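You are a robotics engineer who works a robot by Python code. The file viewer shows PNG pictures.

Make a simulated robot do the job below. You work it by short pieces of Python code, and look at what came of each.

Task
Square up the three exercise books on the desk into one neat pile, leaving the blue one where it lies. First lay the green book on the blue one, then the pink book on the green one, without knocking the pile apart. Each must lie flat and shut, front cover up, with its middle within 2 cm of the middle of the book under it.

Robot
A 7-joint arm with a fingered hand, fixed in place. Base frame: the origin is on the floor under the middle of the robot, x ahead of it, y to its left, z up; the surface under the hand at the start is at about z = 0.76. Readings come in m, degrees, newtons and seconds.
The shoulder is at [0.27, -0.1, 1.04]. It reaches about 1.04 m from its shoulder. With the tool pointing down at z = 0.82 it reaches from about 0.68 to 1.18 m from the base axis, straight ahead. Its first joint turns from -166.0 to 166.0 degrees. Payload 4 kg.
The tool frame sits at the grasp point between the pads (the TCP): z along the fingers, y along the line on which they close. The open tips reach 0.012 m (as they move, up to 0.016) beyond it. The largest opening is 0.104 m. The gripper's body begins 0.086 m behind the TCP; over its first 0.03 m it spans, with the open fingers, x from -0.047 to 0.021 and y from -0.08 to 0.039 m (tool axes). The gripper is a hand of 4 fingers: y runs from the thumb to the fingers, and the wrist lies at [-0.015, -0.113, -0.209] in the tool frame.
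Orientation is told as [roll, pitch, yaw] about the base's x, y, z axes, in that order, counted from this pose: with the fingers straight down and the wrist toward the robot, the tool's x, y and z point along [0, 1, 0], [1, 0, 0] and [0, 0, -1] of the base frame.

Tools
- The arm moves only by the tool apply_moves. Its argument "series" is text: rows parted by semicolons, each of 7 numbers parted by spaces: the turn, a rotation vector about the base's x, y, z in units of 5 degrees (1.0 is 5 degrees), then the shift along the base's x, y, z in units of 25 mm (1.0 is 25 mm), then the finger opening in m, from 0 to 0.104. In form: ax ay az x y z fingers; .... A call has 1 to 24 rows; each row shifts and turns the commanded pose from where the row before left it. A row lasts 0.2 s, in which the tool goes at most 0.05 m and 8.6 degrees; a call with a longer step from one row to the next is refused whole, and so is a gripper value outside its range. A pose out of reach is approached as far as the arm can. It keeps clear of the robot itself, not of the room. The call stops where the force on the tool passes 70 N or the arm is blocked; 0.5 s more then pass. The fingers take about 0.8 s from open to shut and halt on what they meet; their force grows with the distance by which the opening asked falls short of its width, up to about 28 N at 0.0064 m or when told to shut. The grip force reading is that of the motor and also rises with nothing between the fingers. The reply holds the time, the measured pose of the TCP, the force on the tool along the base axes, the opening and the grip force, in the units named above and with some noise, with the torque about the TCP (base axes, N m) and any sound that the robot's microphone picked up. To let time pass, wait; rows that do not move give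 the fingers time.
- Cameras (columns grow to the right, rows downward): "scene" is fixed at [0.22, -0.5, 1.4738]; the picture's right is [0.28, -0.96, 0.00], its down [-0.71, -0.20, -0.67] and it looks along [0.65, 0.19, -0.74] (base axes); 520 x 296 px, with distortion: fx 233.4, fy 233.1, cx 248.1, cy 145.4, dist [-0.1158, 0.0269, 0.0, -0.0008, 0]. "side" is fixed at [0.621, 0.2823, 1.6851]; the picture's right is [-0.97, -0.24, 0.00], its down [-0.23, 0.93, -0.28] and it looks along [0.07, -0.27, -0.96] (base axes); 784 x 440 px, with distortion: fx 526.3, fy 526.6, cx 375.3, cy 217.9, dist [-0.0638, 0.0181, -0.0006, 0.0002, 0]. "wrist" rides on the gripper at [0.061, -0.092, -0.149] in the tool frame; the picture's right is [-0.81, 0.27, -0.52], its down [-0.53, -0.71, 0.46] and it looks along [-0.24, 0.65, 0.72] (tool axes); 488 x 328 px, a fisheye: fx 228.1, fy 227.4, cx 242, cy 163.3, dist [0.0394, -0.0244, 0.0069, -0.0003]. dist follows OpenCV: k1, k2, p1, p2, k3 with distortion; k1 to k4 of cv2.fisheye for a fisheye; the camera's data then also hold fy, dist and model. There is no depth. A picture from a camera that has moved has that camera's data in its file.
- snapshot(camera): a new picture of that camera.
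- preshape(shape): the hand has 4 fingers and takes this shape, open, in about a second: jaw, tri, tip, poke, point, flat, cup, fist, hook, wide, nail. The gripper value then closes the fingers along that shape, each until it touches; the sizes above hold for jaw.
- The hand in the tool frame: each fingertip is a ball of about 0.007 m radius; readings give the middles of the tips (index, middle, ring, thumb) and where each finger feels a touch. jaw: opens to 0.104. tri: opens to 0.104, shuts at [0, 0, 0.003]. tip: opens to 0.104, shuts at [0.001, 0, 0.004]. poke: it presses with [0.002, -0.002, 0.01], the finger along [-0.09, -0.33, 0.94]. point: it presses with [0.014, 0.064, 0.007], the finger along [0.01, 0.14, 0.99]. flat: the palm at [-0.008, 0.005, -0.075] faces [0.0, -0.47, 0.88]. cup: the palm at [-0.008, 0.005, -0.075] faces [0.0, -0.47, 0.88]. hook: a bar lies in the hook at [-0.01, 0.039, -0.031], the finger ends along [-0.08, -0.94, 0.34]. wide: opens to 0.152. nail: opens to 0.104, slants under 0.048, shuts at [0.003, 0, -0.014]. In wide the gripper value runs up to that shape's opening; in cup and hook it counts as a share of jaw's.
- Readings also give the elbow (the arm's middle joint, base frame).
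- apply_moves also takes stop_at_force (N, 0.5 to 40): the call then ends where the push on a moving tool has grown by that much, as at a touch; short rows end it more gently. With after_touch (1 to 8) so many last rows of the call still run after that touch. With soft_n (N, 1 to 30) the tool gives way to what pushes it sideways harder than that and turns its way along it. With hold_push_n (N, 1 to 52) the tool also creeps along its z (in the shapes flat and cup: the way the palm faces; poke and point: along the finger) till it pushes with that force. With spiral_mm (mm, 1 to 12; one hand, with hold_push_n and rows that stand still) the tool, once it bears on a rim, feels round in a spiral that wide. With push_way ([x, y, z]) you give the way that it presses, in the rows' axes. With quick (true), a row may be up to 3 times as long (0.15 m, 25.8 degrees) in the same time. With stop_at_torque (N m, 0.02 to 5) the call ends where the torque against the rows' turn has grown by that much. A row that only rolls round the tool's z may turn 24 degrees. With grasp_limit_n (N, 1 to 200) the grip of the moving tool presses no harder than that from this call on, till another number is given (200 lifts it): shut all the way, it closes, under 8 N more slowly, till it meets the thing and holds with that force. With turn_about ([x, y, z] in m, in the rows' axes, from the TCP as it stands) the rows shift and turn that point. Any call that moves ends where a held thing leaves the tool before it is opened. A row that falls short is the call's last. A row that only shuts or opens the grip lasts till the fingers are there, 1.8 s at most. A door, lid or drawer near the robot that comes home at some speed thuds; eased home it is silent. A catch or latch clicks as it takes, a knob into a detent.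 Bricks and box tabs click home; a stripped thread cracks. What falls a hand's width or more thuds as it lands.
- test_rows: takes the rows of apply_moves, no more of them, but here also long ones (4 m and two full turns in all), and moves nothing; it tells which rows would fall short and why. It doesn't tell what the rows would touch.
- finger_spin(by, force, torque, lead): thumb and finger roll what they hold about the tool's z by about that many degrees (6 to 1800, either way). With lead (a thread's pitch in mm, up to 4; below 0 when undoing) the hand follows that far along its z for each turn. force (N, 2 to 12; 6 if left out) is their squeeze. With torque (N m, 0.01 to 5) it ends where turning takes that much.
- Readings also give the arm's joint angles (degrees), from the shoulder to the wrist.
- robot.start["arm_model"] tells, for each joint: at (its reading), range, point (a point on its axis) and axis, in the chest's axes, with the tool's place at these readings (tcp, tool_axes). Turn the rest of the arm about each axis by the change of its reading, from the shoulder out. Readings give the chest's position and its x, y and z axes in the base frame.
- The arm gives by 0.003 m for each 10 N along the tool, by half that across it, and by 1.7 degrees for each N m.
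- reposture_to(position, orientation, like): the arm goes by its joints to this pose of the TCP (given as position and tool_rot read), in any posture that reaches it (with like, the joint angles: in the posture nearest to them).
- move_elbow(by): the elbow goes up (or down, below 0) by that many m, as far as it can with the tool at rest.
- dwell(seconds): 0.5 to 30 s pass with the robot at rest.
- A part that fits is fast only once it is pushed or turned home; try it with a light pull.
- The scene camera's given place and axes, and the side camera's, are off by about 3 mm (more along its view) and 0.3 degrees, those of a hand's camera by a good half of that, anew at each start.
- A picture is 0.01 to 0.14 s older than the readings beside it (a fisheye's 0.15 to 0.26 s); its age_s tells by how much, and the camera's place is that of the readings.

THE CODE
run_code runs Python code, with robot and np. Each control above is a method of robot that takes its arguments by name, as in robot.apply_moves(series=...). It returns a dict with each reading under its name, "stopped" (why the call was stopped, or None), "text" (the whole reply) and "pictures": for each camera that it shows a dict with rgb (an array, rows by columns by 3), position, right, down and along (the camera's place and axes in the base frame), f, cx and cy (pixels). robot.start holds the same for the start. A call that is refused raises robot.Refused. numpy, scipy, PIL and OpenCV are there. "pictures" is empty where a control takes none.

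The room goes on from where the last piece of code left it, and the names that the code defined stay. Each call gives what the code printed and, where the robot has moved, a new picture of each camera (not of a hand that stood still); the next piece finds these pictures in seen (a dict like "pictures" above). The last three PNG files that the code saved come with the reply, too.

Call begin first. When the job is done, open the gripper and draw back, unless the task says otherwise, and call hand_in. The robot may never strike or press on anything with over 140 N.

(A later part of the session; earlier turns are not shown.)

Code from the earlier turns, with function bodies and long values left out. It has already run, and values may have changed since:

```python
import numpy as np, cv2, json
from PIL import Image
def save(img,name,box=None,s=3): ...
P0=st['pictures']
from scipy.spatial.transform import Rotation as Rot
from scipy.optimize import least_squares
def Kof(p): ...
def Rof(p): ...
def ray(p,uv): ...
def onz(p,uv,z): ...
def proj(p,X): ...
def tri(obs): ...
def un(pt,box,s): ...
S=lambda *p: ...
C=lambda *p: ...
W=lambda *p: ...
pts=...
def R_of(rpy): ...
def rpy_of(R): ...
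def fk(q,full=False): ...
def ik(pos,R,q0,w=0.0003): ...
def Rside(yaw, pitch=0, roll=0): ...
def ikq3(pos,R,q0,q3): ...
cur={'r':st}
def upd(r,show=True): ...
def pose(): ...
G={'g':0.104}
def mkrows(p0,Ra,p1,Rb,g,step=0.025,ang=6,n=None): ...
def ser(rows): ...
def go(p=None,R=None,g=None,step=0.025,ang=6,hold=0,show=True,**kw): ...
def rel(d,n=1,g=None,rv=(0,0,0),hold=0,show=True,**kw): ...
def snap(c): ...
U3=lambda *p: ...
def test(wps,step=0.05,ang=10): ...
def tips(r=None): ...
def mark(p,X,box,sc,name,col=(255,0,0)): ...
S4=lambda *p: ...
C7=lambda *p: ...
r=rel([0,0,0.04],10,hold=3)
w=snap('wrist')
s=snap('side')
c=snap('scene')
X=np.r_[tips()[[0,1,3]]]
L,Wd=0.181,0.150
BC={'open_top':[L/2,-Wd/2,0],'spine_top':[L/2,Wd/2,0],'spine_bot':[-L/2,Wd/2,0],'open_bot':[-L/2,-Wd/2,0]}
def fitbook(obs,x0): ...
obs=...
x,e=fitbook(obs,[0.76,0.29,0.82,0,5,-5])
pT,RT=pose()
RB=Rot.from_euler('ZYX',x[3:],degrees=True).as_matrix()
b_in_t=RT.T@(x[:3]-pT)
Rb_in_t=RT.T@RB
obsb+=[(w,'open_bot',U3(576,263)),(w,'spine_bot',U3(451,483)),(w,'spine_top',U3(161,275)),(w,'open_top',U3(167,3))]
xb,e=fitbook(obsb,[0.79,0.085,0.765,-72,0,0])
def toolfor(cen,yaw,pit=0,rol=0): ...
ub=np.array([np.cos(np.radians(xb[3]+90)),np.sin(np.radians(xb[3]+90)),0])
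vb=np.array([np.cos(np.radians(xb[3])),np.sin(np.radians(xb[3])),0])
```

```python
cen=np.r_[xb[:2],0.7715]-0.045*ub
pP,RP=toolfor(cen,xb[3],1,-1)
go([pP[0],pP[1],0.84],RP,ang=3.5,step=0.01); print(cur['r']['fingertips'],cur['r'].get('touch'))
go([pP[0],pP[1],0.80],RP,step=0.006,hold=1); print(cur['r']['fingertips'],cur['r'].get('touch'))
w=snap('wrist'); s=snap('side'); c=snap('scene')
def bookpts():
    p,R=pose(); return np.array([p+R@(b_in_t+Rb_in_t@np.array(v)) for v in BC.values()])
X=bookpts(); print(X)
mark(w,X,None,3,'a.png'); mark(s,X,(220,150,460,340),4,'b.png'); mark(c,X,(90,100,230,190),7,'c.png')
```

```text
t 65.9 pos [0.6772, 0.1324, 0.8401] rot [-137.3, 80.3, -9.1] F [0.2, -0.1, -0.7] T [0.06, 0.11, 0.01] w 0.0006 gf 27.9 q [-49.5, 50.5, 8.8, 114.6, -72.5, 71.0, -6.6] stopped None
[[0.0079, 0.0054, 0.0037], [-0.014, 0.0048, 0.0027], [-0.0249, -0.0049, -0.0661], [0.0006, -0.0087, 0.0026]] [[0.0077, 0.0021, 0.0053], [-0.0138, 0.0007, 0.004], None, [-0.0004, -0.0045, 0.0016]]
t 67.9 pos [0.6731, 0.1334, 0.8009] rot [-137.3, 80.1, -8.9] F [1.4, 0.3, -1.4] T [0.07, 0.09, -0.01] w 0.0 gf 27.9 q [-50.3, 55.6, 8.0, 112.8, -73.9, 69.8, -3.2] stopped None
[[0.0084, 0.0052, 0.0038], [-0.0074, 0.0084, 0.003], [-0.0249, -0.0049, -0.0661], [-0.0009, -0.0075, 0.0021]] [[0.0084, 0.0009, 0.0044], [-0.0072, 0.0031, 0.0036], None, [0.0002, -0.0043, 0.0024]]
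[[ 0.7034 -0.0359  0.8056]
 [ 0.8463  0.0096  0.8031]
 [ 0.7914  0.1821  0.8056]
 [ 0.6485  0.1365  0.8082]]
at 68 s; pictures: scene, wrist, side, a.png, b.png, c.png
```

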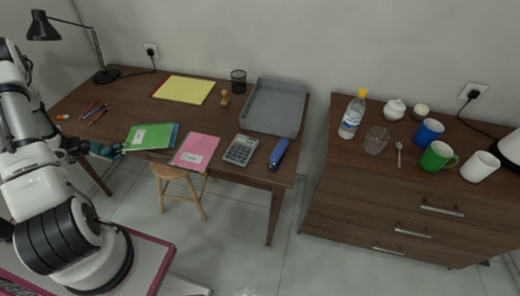

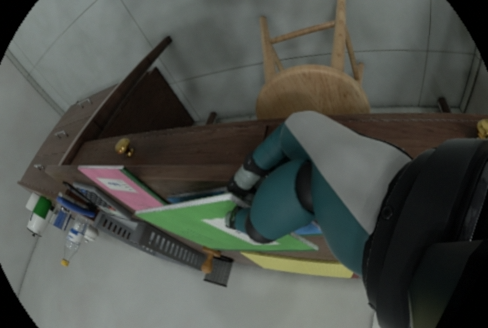

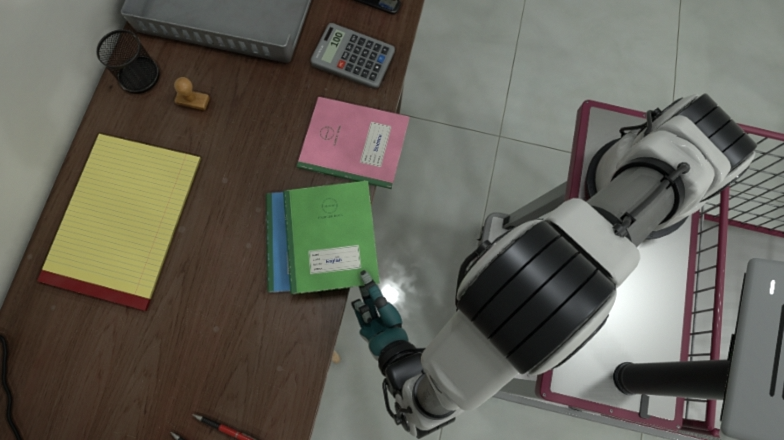

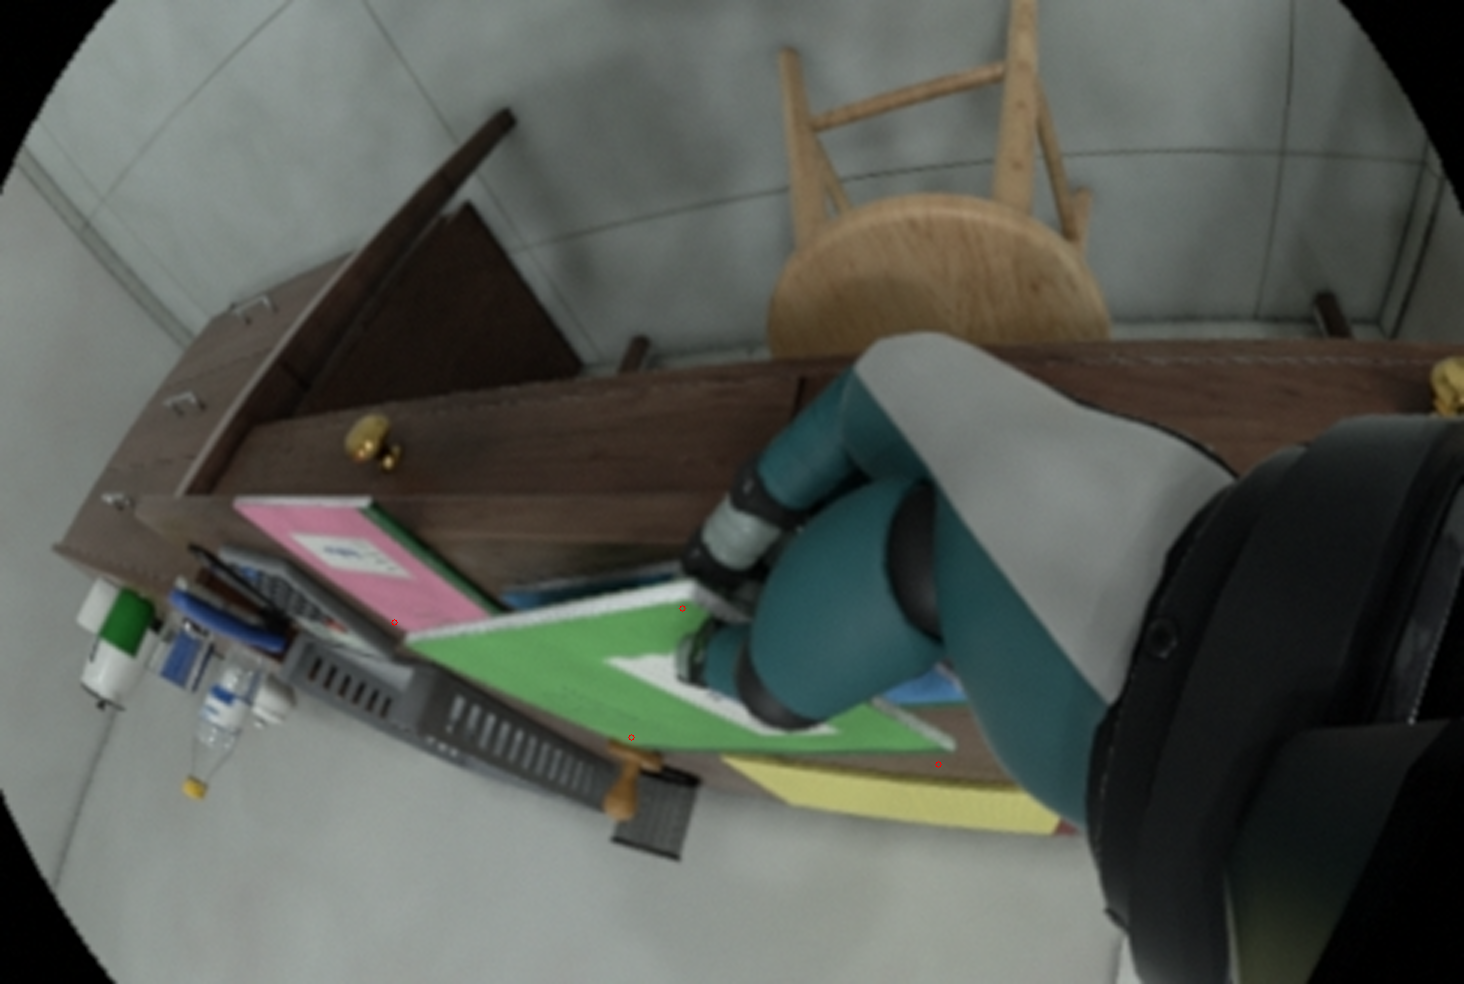

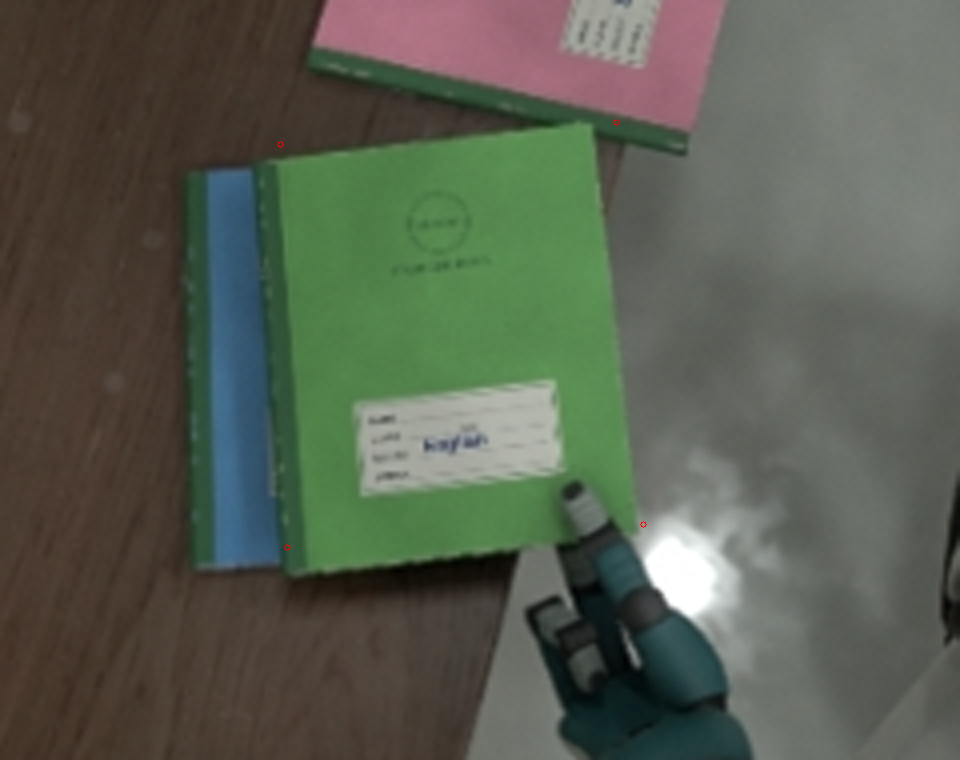

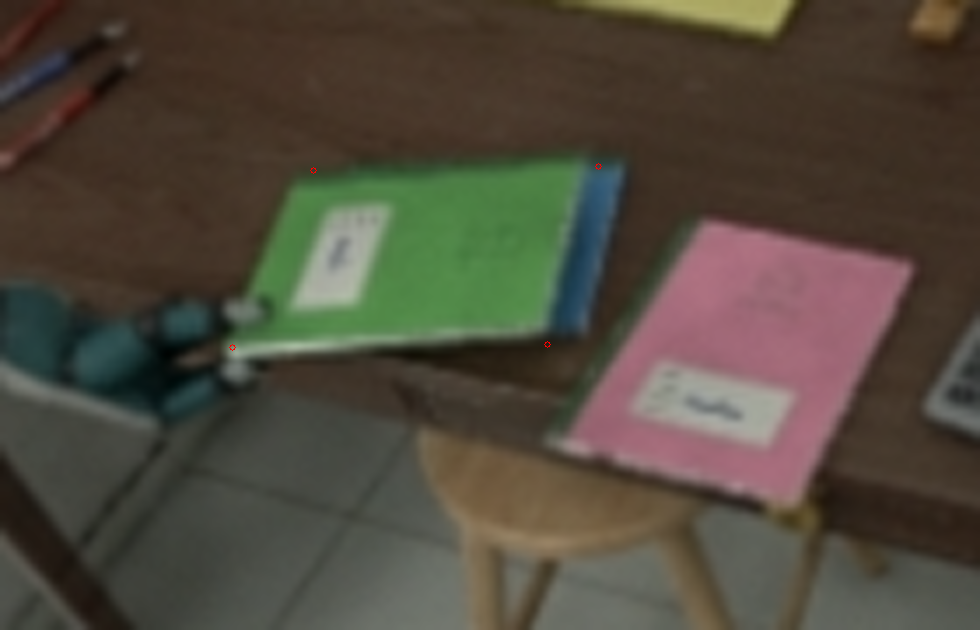

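```python
S4=lambda *p:un(p,(220,150),4); C7=lambda *p:un(p,(90,100),7)
obs=[(s,'open_top',S4(592,122)),(s,'spine_top',S4(256,163)),(s,'spine_bot',S4(286,577)),(s,'open_bot',S4(638,535)),
(w,'open_top',U3(406,644)),(w,'spine_bot',U3(953,751)),(w,'open_bot',U3(693,594)),
(c,'open_top',C7(548,326)),(c,'spine_top',C7(590,150)),(c,'spine_bot',C7(298,171)),(c,'open_bot',C7(222,351))]
x,e=fitbook(obs,[0.75,0.07,0.80,-72,0,0]); print(x,e)
pT,RT=pose(); RB=Rot.from_euler('ZYX',x[3:],degrees=True).as_matrix()
b_in_t=RT.T@(x[:3]-pT); Rb_in_t=RT.T@RB
print(bookpts()); print('tips in book',(tips()-x[:3])@RB+[L/2,Wd/2,0])
for off in (0.04,0.045):
    cen=np.r_[xb[:2],0.7715]-off*ub
    p,R=toolfor(cen,xb[3],0.5,-0.5); print(off,p,Rot.from_matrix(R@Rside(0).T).as_euler('ZYX',degrees=True),p+np.array([[0.010,0.007,0.004],[-0.009,0.007,0.004],[-0.009,0.02,0.004],[-0.025,-0.006,-0.06],[-0.047,0.04,-0.05]])@R.T)
print(onz(s,[S4(527,608),S4(557,720)],0.765))
```

```text
[  0.7506   0.0796   0.806  -69.6884  -2.417   -1.5381] [ 0.7  0.1  0.5 -0.6  0.4 -1.9  0.7 -1.4  0.5 -0.   2.5  0.3  0.3  0.2
 -0.6 -0.2 -0.7  0.1  0.8  0.8  1.5 -0. ]
[[ 0.7116 -0.0311  0.8119]
 [ 0.8523  0.0208  0.8078]
 [ 0.7895  0.1904  0.8002]
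 [ 0.6488  0.1385  0.8042]]
tips in book [[ 0.0195  0.0153 -0.0094]
 [ 0.0139  0.0304 -0.0101]
 [-0.0577  0.0239 -0.0009]
 [ 0.0144  0.0212  0.0044]]
0.04 [0.6791 0.1316 0.7693] [-54.9217  -4.7912   8.6305] [[0.6746 0.1227 0.7613]
 [0.6898 0.1337 0.7641]
 [0.6921 0.1339 0.7513]
 [0.6638 0.1949 0.774 ]
 [0.695  0.2003 0.7328]]
0.045 [0.6744 0.1301 0.7693] [-54.9217  -4.7912   8.6305] [[0.6698 0.1212 0.7613]
 [0.6851 0.1322 0.7641]
 [0.6873 0.1324 0.7513]
 [0.659  0.1934 0.774 ]
 [0.6902 0.1988 0.7328]]
[[0.69   0.1775 0.765 ]
 [0.6653 0.221  0.765 ]]
at 68 s; pictures: none, as the robot has not moved
```

```python
cen=np.r_[xb[:2],0.7715]-0.045*ub
pP,RP=toolfor(cen,xb[3],0.5,-0.5)
go([pP[0],pP[1],0.785],RP,step=0.004,ang=1.5)
go([pP[0],pP[1],0.7685],RP,step=0.002,stop_at_force=3); print(cur['r']['fingertips'],cur['r'].get('touch'))
w=snap('wrist'); s=snap('side'); c=snap('scene')
X=bookpts(); print(X)
mark(w,X,None,3,'a.png'); mark(s,X,(220,150,460,340),4,'b.png'); mark(c,X,(90,100,230,190),7,'c.png')
```

```text
t 69.3 pos [0.6748, 0.1296, 0.7845] rot [-118.1, 80.2, 7.0] F [-0.3, 0.4, -1.1] T [0.07, 0.09, 0.04] w 0.0 gf 27.9 q [-49.0, 56.5, 8.1, 111.8, -73.1, 67.6, -0.9] stopped None
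t 71.4 pos [0.6747, 0.1301, 0.7681] rot [-120.0, 80.1, 5.6] F [0.8, 0.1, -1.0] T [0.06, 0.06, -0.04] w 0.0011 gf 27.9 q [-49.6, 58.7, 7.7, 110.9, -74.0, 67.4, 0.5] stopped None
[[0.0084, 0.0061, 0.0042], [-0.0108, 0.0068, 0.0031], [-0.0249, -0.0049, -0.0661], [-0.0005, -0.0086, 0.0019]] [[0.0084, 0.0017, 0.0042], [-0.0111, 0.0026, 0.0028], None, [-0.0002, -0.0032, 0.002]]
[[ 0.7058 -0.0363  0.7705]
 [ 0.8487  0.0094  0.7693]
 [ 0.7935  0.1818  0.7704]
 [ 0.6507  0.1361  0.7717]]
at 71 s; pictures: scene, wrist, side, a.png, b.png, c.png
```

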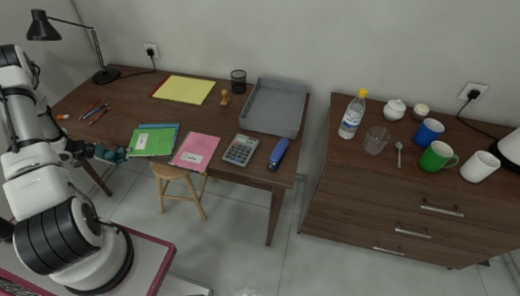

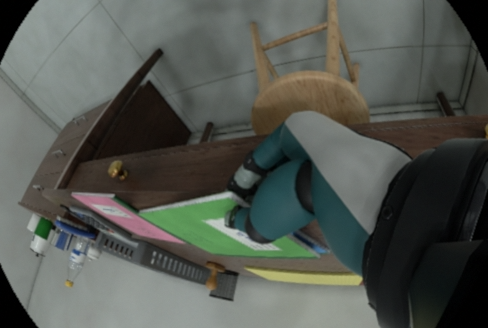

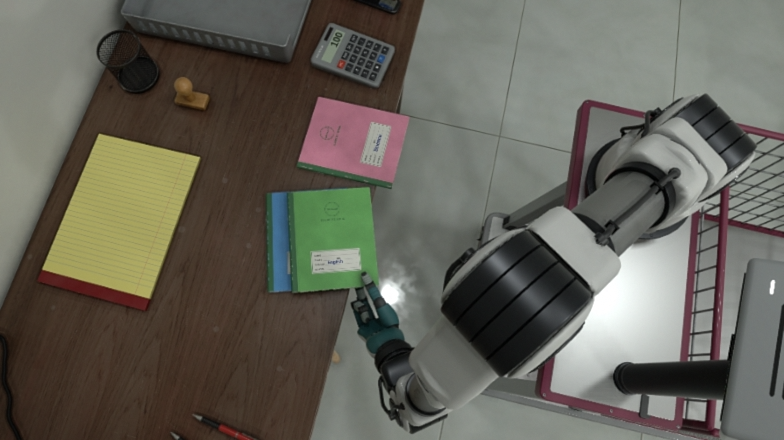

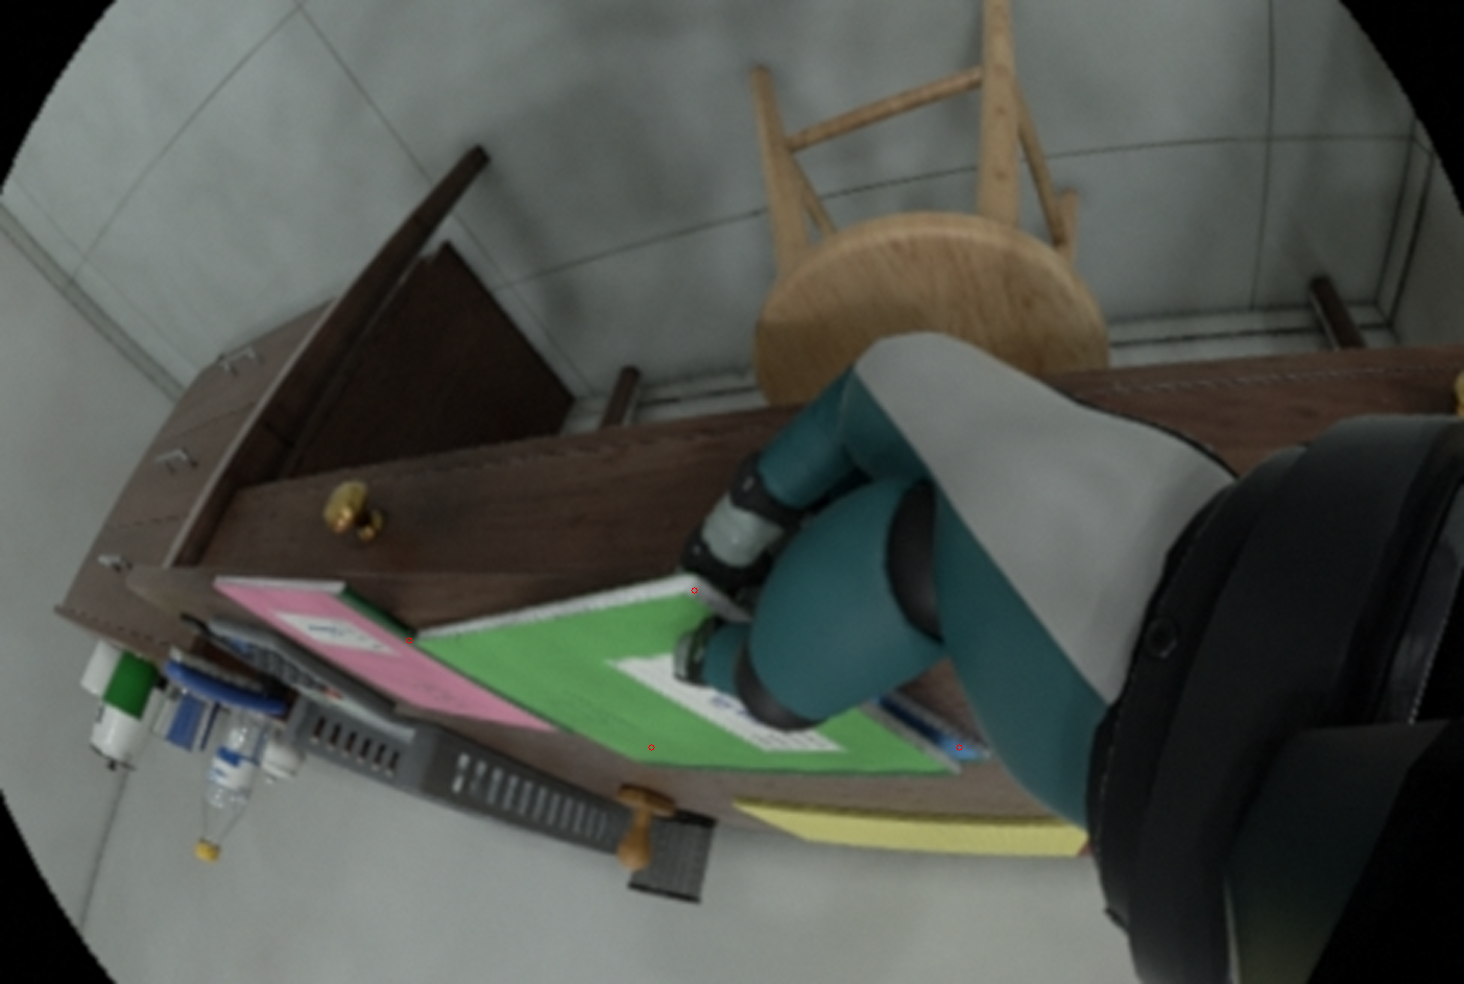

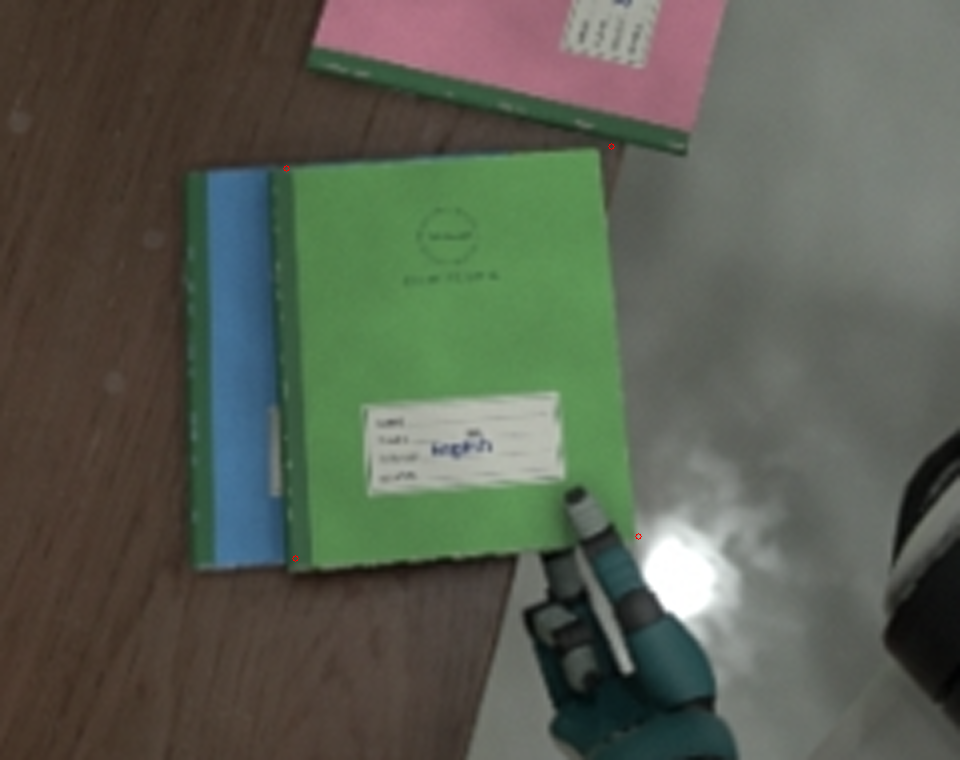

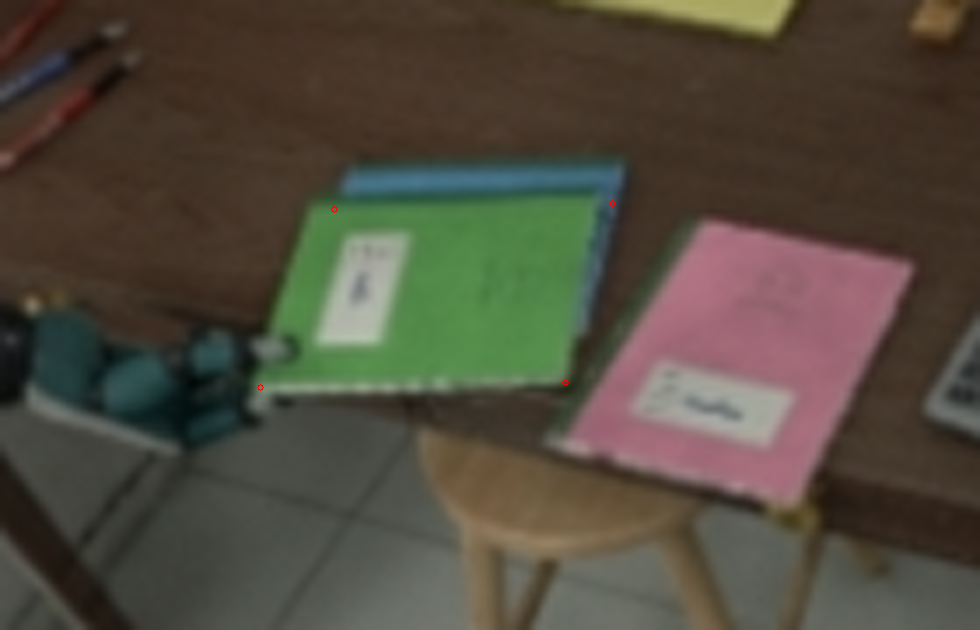

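```python
rel(0.002*vb+[0,0,-0.0005],2)
r=rel([0,0,0],1,g=0.008,hold=3); print(r['fingertips'],r.get('touch'))
r=rel([0,0,0],1,g=0.03,hold=3); print(r['fingertips'],r.get('touch'))
rel([-0.035,0.035,0],6,hold=1)
w=snap('wrist'); s=snap('side'); c=snap('scene')
X=tips()
mark(w,X,None,3,'a.png'); mark(s,X,(220,150,460,340),4,'b.png'); mark(c,X,(90,100,230,190),7,'c.png')
```

```text
t 72.3 pos [0.6752, 0.1293, 0.77] rot [-120.2, 80.1, 5.5] F [-0.1, 0.3, -1.1] T [0.02, 0.05, -0.03] w 0.0011 gf 28.1 q [-49.5, 58.7, 7.5, 111.1, -74.2, 67.2, 0.6] stopped None
t 73.6 pos [0.6751, 0.1293, 0.7696] rot [-120.3, 80.0, 5.3] F [-0.6, 0.0, 0.5] T [0.0, 0.0, 0.01] w 0.0096 gf 0.2 q [-49.6, 58.8, 7.5, 111.1, -74.3, 67.2, 0.7] stopped None
[[0.0093, 0.0094, 0.0037], [-0.0112, 0.0106, 0.0029], [-0.0249, -0.0049, -0.0661], [-0.0012, -0.0111, 0.0024]] None
t 75.0 pos [0.6751, 0.1294, 0.7697] rot [-120.4, 79.9, 5.3] F [0.0, -0.4, 0.5] T [0.0, 0.01, 0.02] w 0.0285 gf 0.1 q [-49.6, 58.8, 7.5, 111.1, -74.3, 67.2, 0.7] stopped None
[[0.0091, 0.022, 0.0043], [-0.009, 0.022, 0.0038], [-0.0249, -0.0073, -0.0547], [0.0002, -0.023, 0.0027]] None
t 76.5 pos [0.6418, 0.1629, 0.7674] rot [-120.4, 80.0, 5.3] F [-0.2, 0.6, -0.2] T [0.01, 0.0, -0.02] w 0.0285 gf 0.1 q [-53.2, 59.5, 9.9, 109.1, -70.1, 70.3, 0.8] stopped None
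at 77 s; pictures: scene, wrist, side, a.png, b.png, c.png
```

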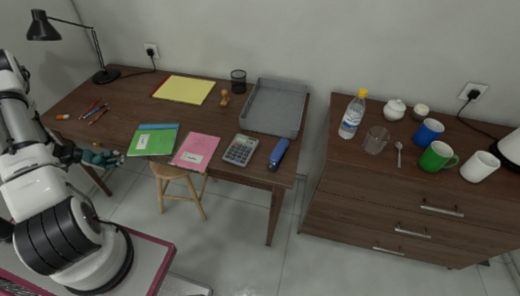

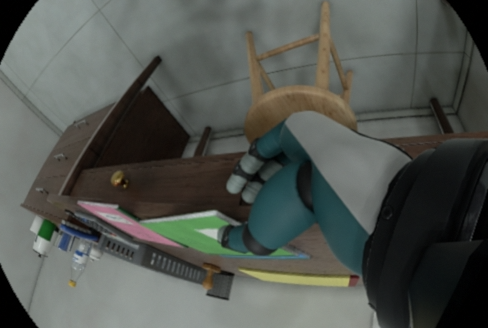

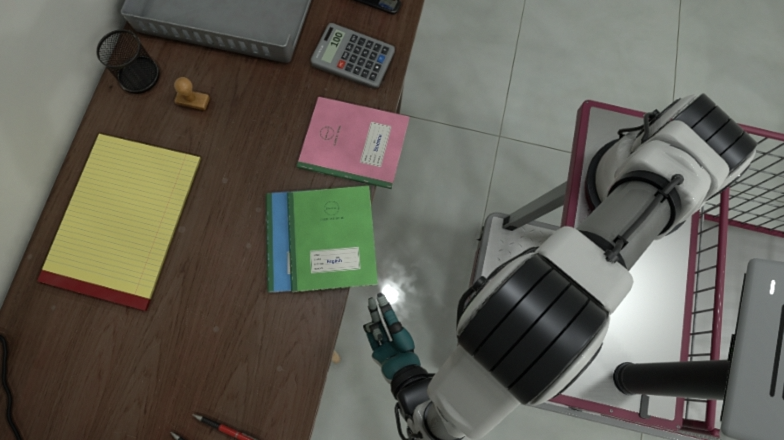

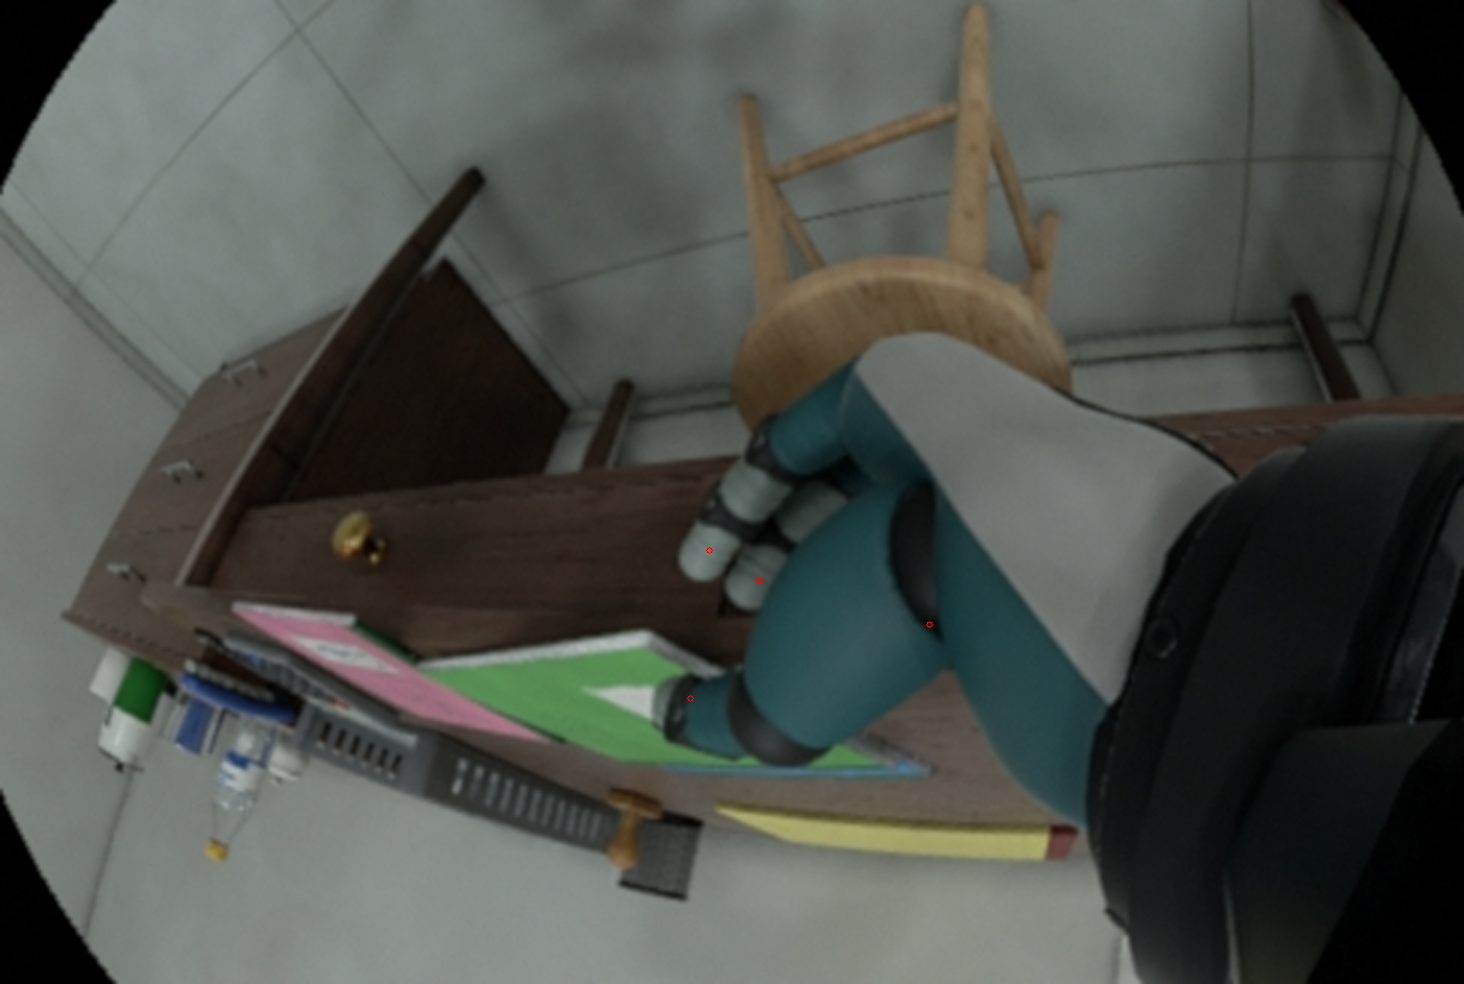

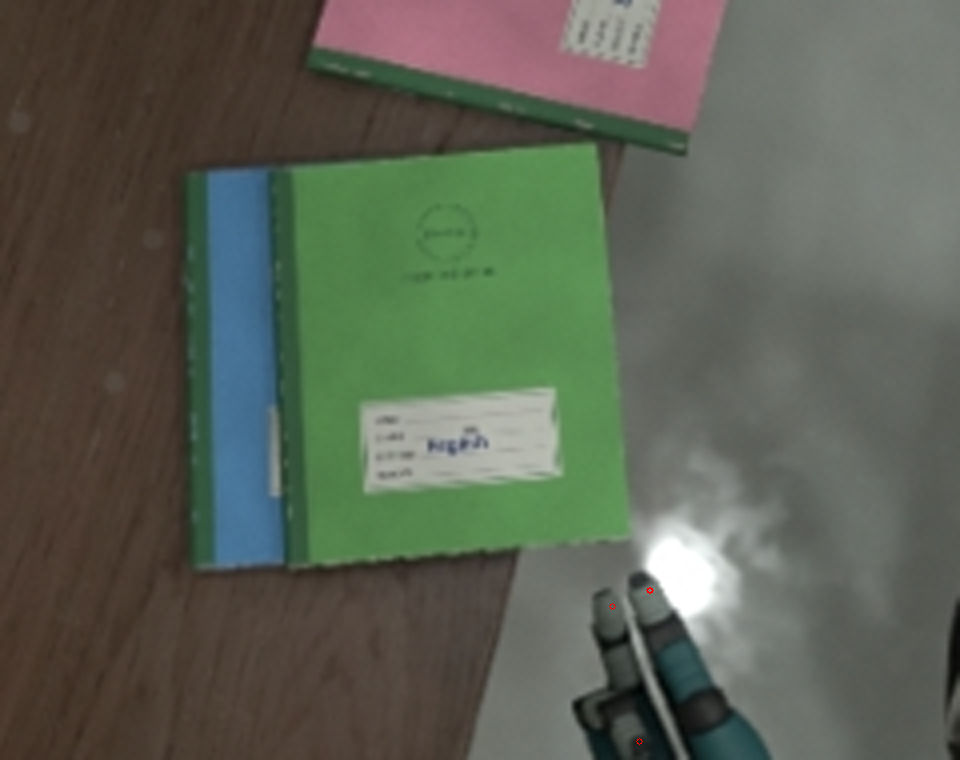

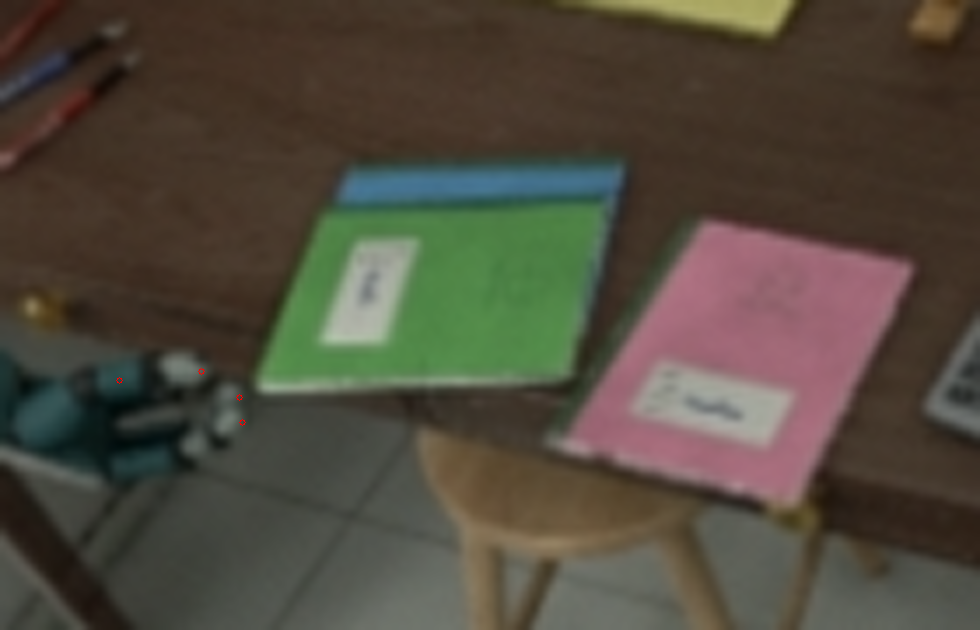

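```python
from scipy.ndimage import map_coordinates, gaussian_filter1d
def avg(cam,n=4):
    ps=[snap(cam) for _ in range(n)]; p=dict(ps[-1]); p['rgb']=np.mean([q['rgb'].astype(float) for q in ps],0).round().astype(np.uint8); return p
# frame of the blue book as the side camera sees it
bs=onz(P0['side'],[pts['blue_'+k][0] for k in BC],0.7655)
cS=bs.mean(0); vS=(bs[0]+bs[1]-bs[2]-bs[3]); uS=(bs[1]+bs[2]-bs[0]-bs[3])
aS=(np.arctan2(vS[1],vS[0])+np.arctan2(uS[1],uS[0])-np.pi/2)/2; print(cS,np.degrees(aS),np.linalg.norm(vS)/2,np.linalg.norm(uS)/2)
vS=np.array([np.cos(aS),np.sin(aS),0]); uS=np.array([-np.sin(aS),np.cos(aS),0])
def rect(p,z,name=None,half=0.135,res=0.0003,cen=None):
    cen=cS if cen is None else cen
    t=np.arange(-half,half,res); A,B=np.meshgrid(-t,-t)
    X=np.r_[cen[:2],z]+A[...,None]*uS+B[...,None]*vS
    uv=proj(p,X.reshape(-1,3)).reshape(len(t),len(t),2).astype(np.float32)
    im=cv2.remap(p['rgb'],uv[...,0],uv[...,1],cv2.INTER_CUBIC)
    f=lambda a:int(round((half-a)/res))
    for su in(-1,1):
        for sv in(-1,1):
            cv2.drawMarker(im,(f(su*0.0752),f(sv*0.0925)),(255,0,0),cv2.MARKER_CROSS,40,1)
    if name: Image.fromarray(im).save(name)
    return im
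rect(P0['side'],0.7655,'a.png'); s=avg('side'); rect(s,0.7705,'b.png')
go([0.62,0.20,0.80],step=0.02,show=False)
go([0.66,0.18,0.97],show=True)
r=upd(robot.preshape(shape='tip')); print(r['fingertips']); G['g']=0.104
Rpush=R_of([0,0,xb[3]+180])
for q0 in ([0,20,0,120,0,0,0],[0,20,0,120,-90,40,0],[0,20,0,120,90,-40,0],[0,20,0,120,90,40,0],[0,20,0,120,-90,-40,0]):
    print(np.round(ik(np.array([0.70,0.06,0.95]),Rpush,np.array(q0,float))[0]),np.round(ik(np.array([0.66,0.05,0.772]),Rpush,np.array(q0,float))[0]))
```

```text
[0.7938 0.0858 0.7655] -71.95078278634328 0.1854102592669405 0.1506255251728133
t 79.4 pos [0.6605, 0.1788, 0.9675] rot [-119.3, 80.2, 6.4] F [-0.2, -1.1, -0.8] T [0.0, 0.01, -0.01] w 0.0285 gf 0.1 q [-50.1, 37.0, 13.2, 110.3, -62.1, 79.1, -19.3] stopped None
t 80.3 pos [0.6605, 0.1789, 0.9671] rot [-120.1, 80.1, 5.7] F [0.5, 0.6, -0.2] T [0.02, 0.01, -0.03] w 0.0974 gf 0.2 q [-50.2, 37.1, 13.1, 110.3, -62.2, 79.2, -19.2] stopped None
[[0.0006, 0.0573, 0.0028], [-0.0101, -0.0018, -0.0428], [-0.0249, -0.0073, -0.0547], [0.0002, -0.0581, 0.0027]]
[ 44.  44.  69. 116.  -5.  45. -86.] [ 38.  60.  56. 125. -25.  25. -81.]
[ 49.  66.  89. 116. -38.  54. -56.] [ 46.  73.  68. 125. -53.  35. -56.]
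[ 47.  50.  77. 116. 164. -47. 105.] [ 36.  57.  53. 125. 164. -24.  91.]
[  10.   24.   20.  116.   36.   54. -124.] [  27.   49.   40.  125.   17.   24. -119.]
[ -15.   23.  -10.  116. -133.  -61.   47.] [ -11.   41.   -6.  125. -115.  -45.   19.]
at 80 s; pictures: scene, wrist, side, a.png, b.png
```

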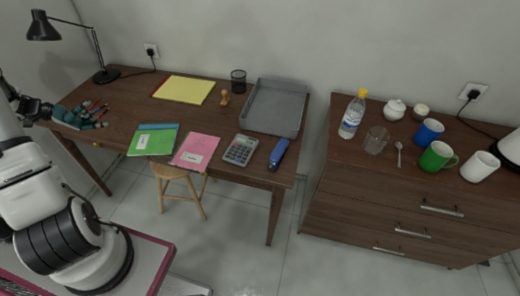

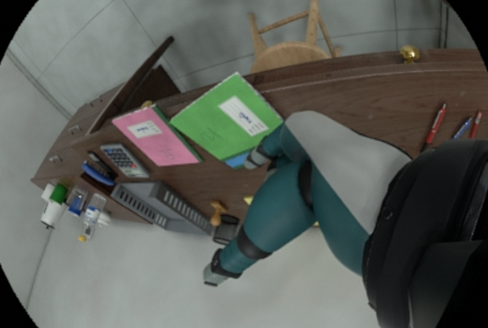

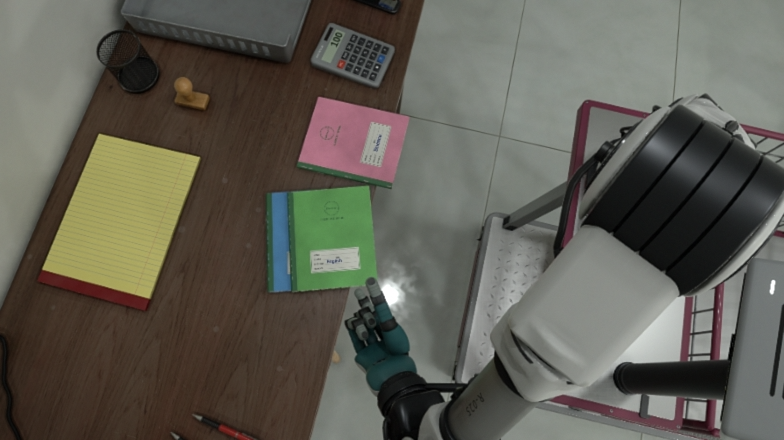

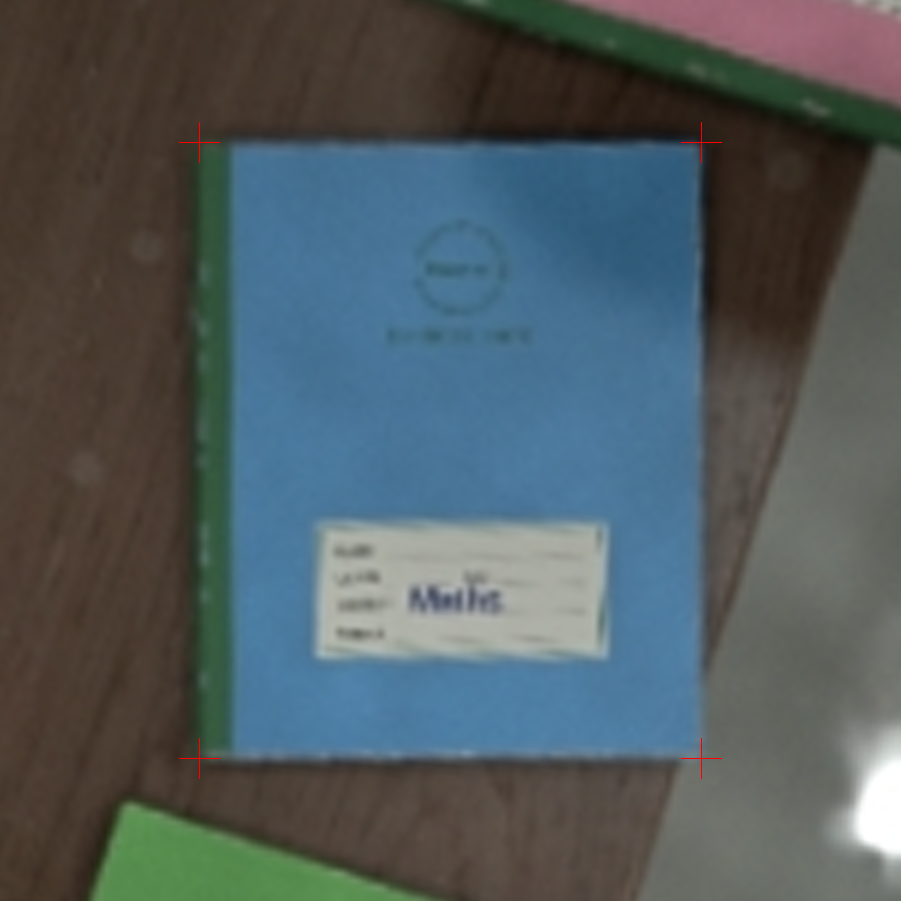

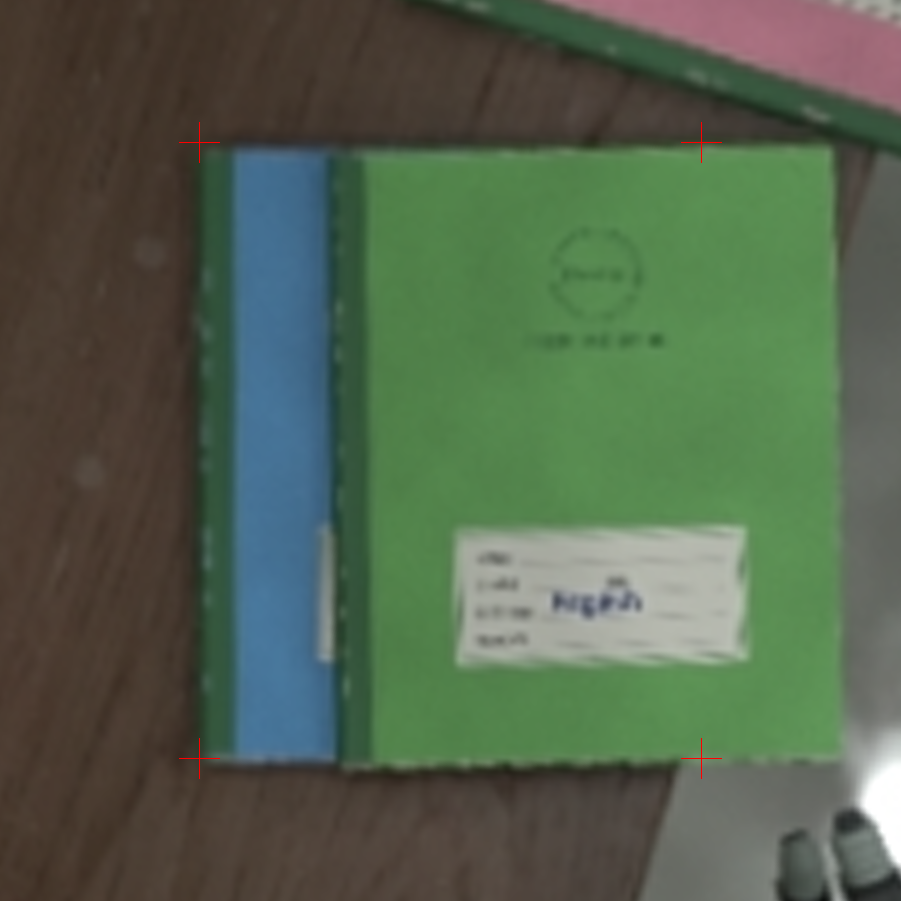

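```python
yawB=-72.1
vb=np.array([np.cos(np.radians(yawB)),np.sin(np.radians(yawB)),0]); ub=np.array([-vb[1],vb[0],0]); cB=np.array([0.7921,0.0862,0])
def BP(u,v,z): return cB+u*ub+v*vb+[0,0,z]
Rpush=R_of([0,0,yawB+180])
r=upd(robot.reposture_to(position=[0.70,0.06,0.95],orientation=[0,0,yawB+180],like=[-15,23,-10,116,-133,-61,47]))
go(BP(-0.135,-0.002,0.82),Rpush,g=0.104)
go(BP(-0.135,-0.002,0.7735),Rpush,step=0.005,stop_at_force=3)
def tipsB():
    t=tips()-cB; return np.c_[t@ub,t@vb,t[:,2]]
print(tipsB())
w=snap('wrist'); s=avg('side',2); rect(s,0.7705,'b.png',half=0.16,res=0.0004); mark(w,tips(),None,3,'a.png')
```

```text
t 86.5 pos [0.7, 0.0595, 0.9504] rot [0.0, -0.1, 107.9] F [0.0, -0.6, 0.4] T [-0.03, 0.02, 0.02] w 0.0977 gf 0.0 q [-16.0, 23.1, -11.2, 115.5, -132.6, -61.7, 46.6] stopped None
t 88.3 pos [0.6632, 0.0468, 0.8202] rot [0.0, -0.1, 107.9] F [0.5, 0.1, -0.1] T [0.0, 0.0, 0.01] w 0.0977 gf 0.0 q [-12.0, 34.5, -7.4, 124.9, -120.9, -48.8, 26.4] stopped None
t 90.7 pos [0.6624, 0.0488, 0.7731] rot [0.1, -0.1, 107.9] F [0.2, 0.3, 0.3] T [0.0, 0.01, 0.01] w 0.0977 gf 0.2 q [-9.7, 40.7, -4.6, 124.2, -117.0, -45.0, 20.5] stopped None
[[-0.1356 -0.0623  0.7709]
 [-0.1262 -0.0015  0.821 ]
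 [-0.1099  0.0031  0.8277]
 [-0.135   0.0544  0.7716]]
at 91 s; pictures: scene, wrist, side, b.png, a.png
```

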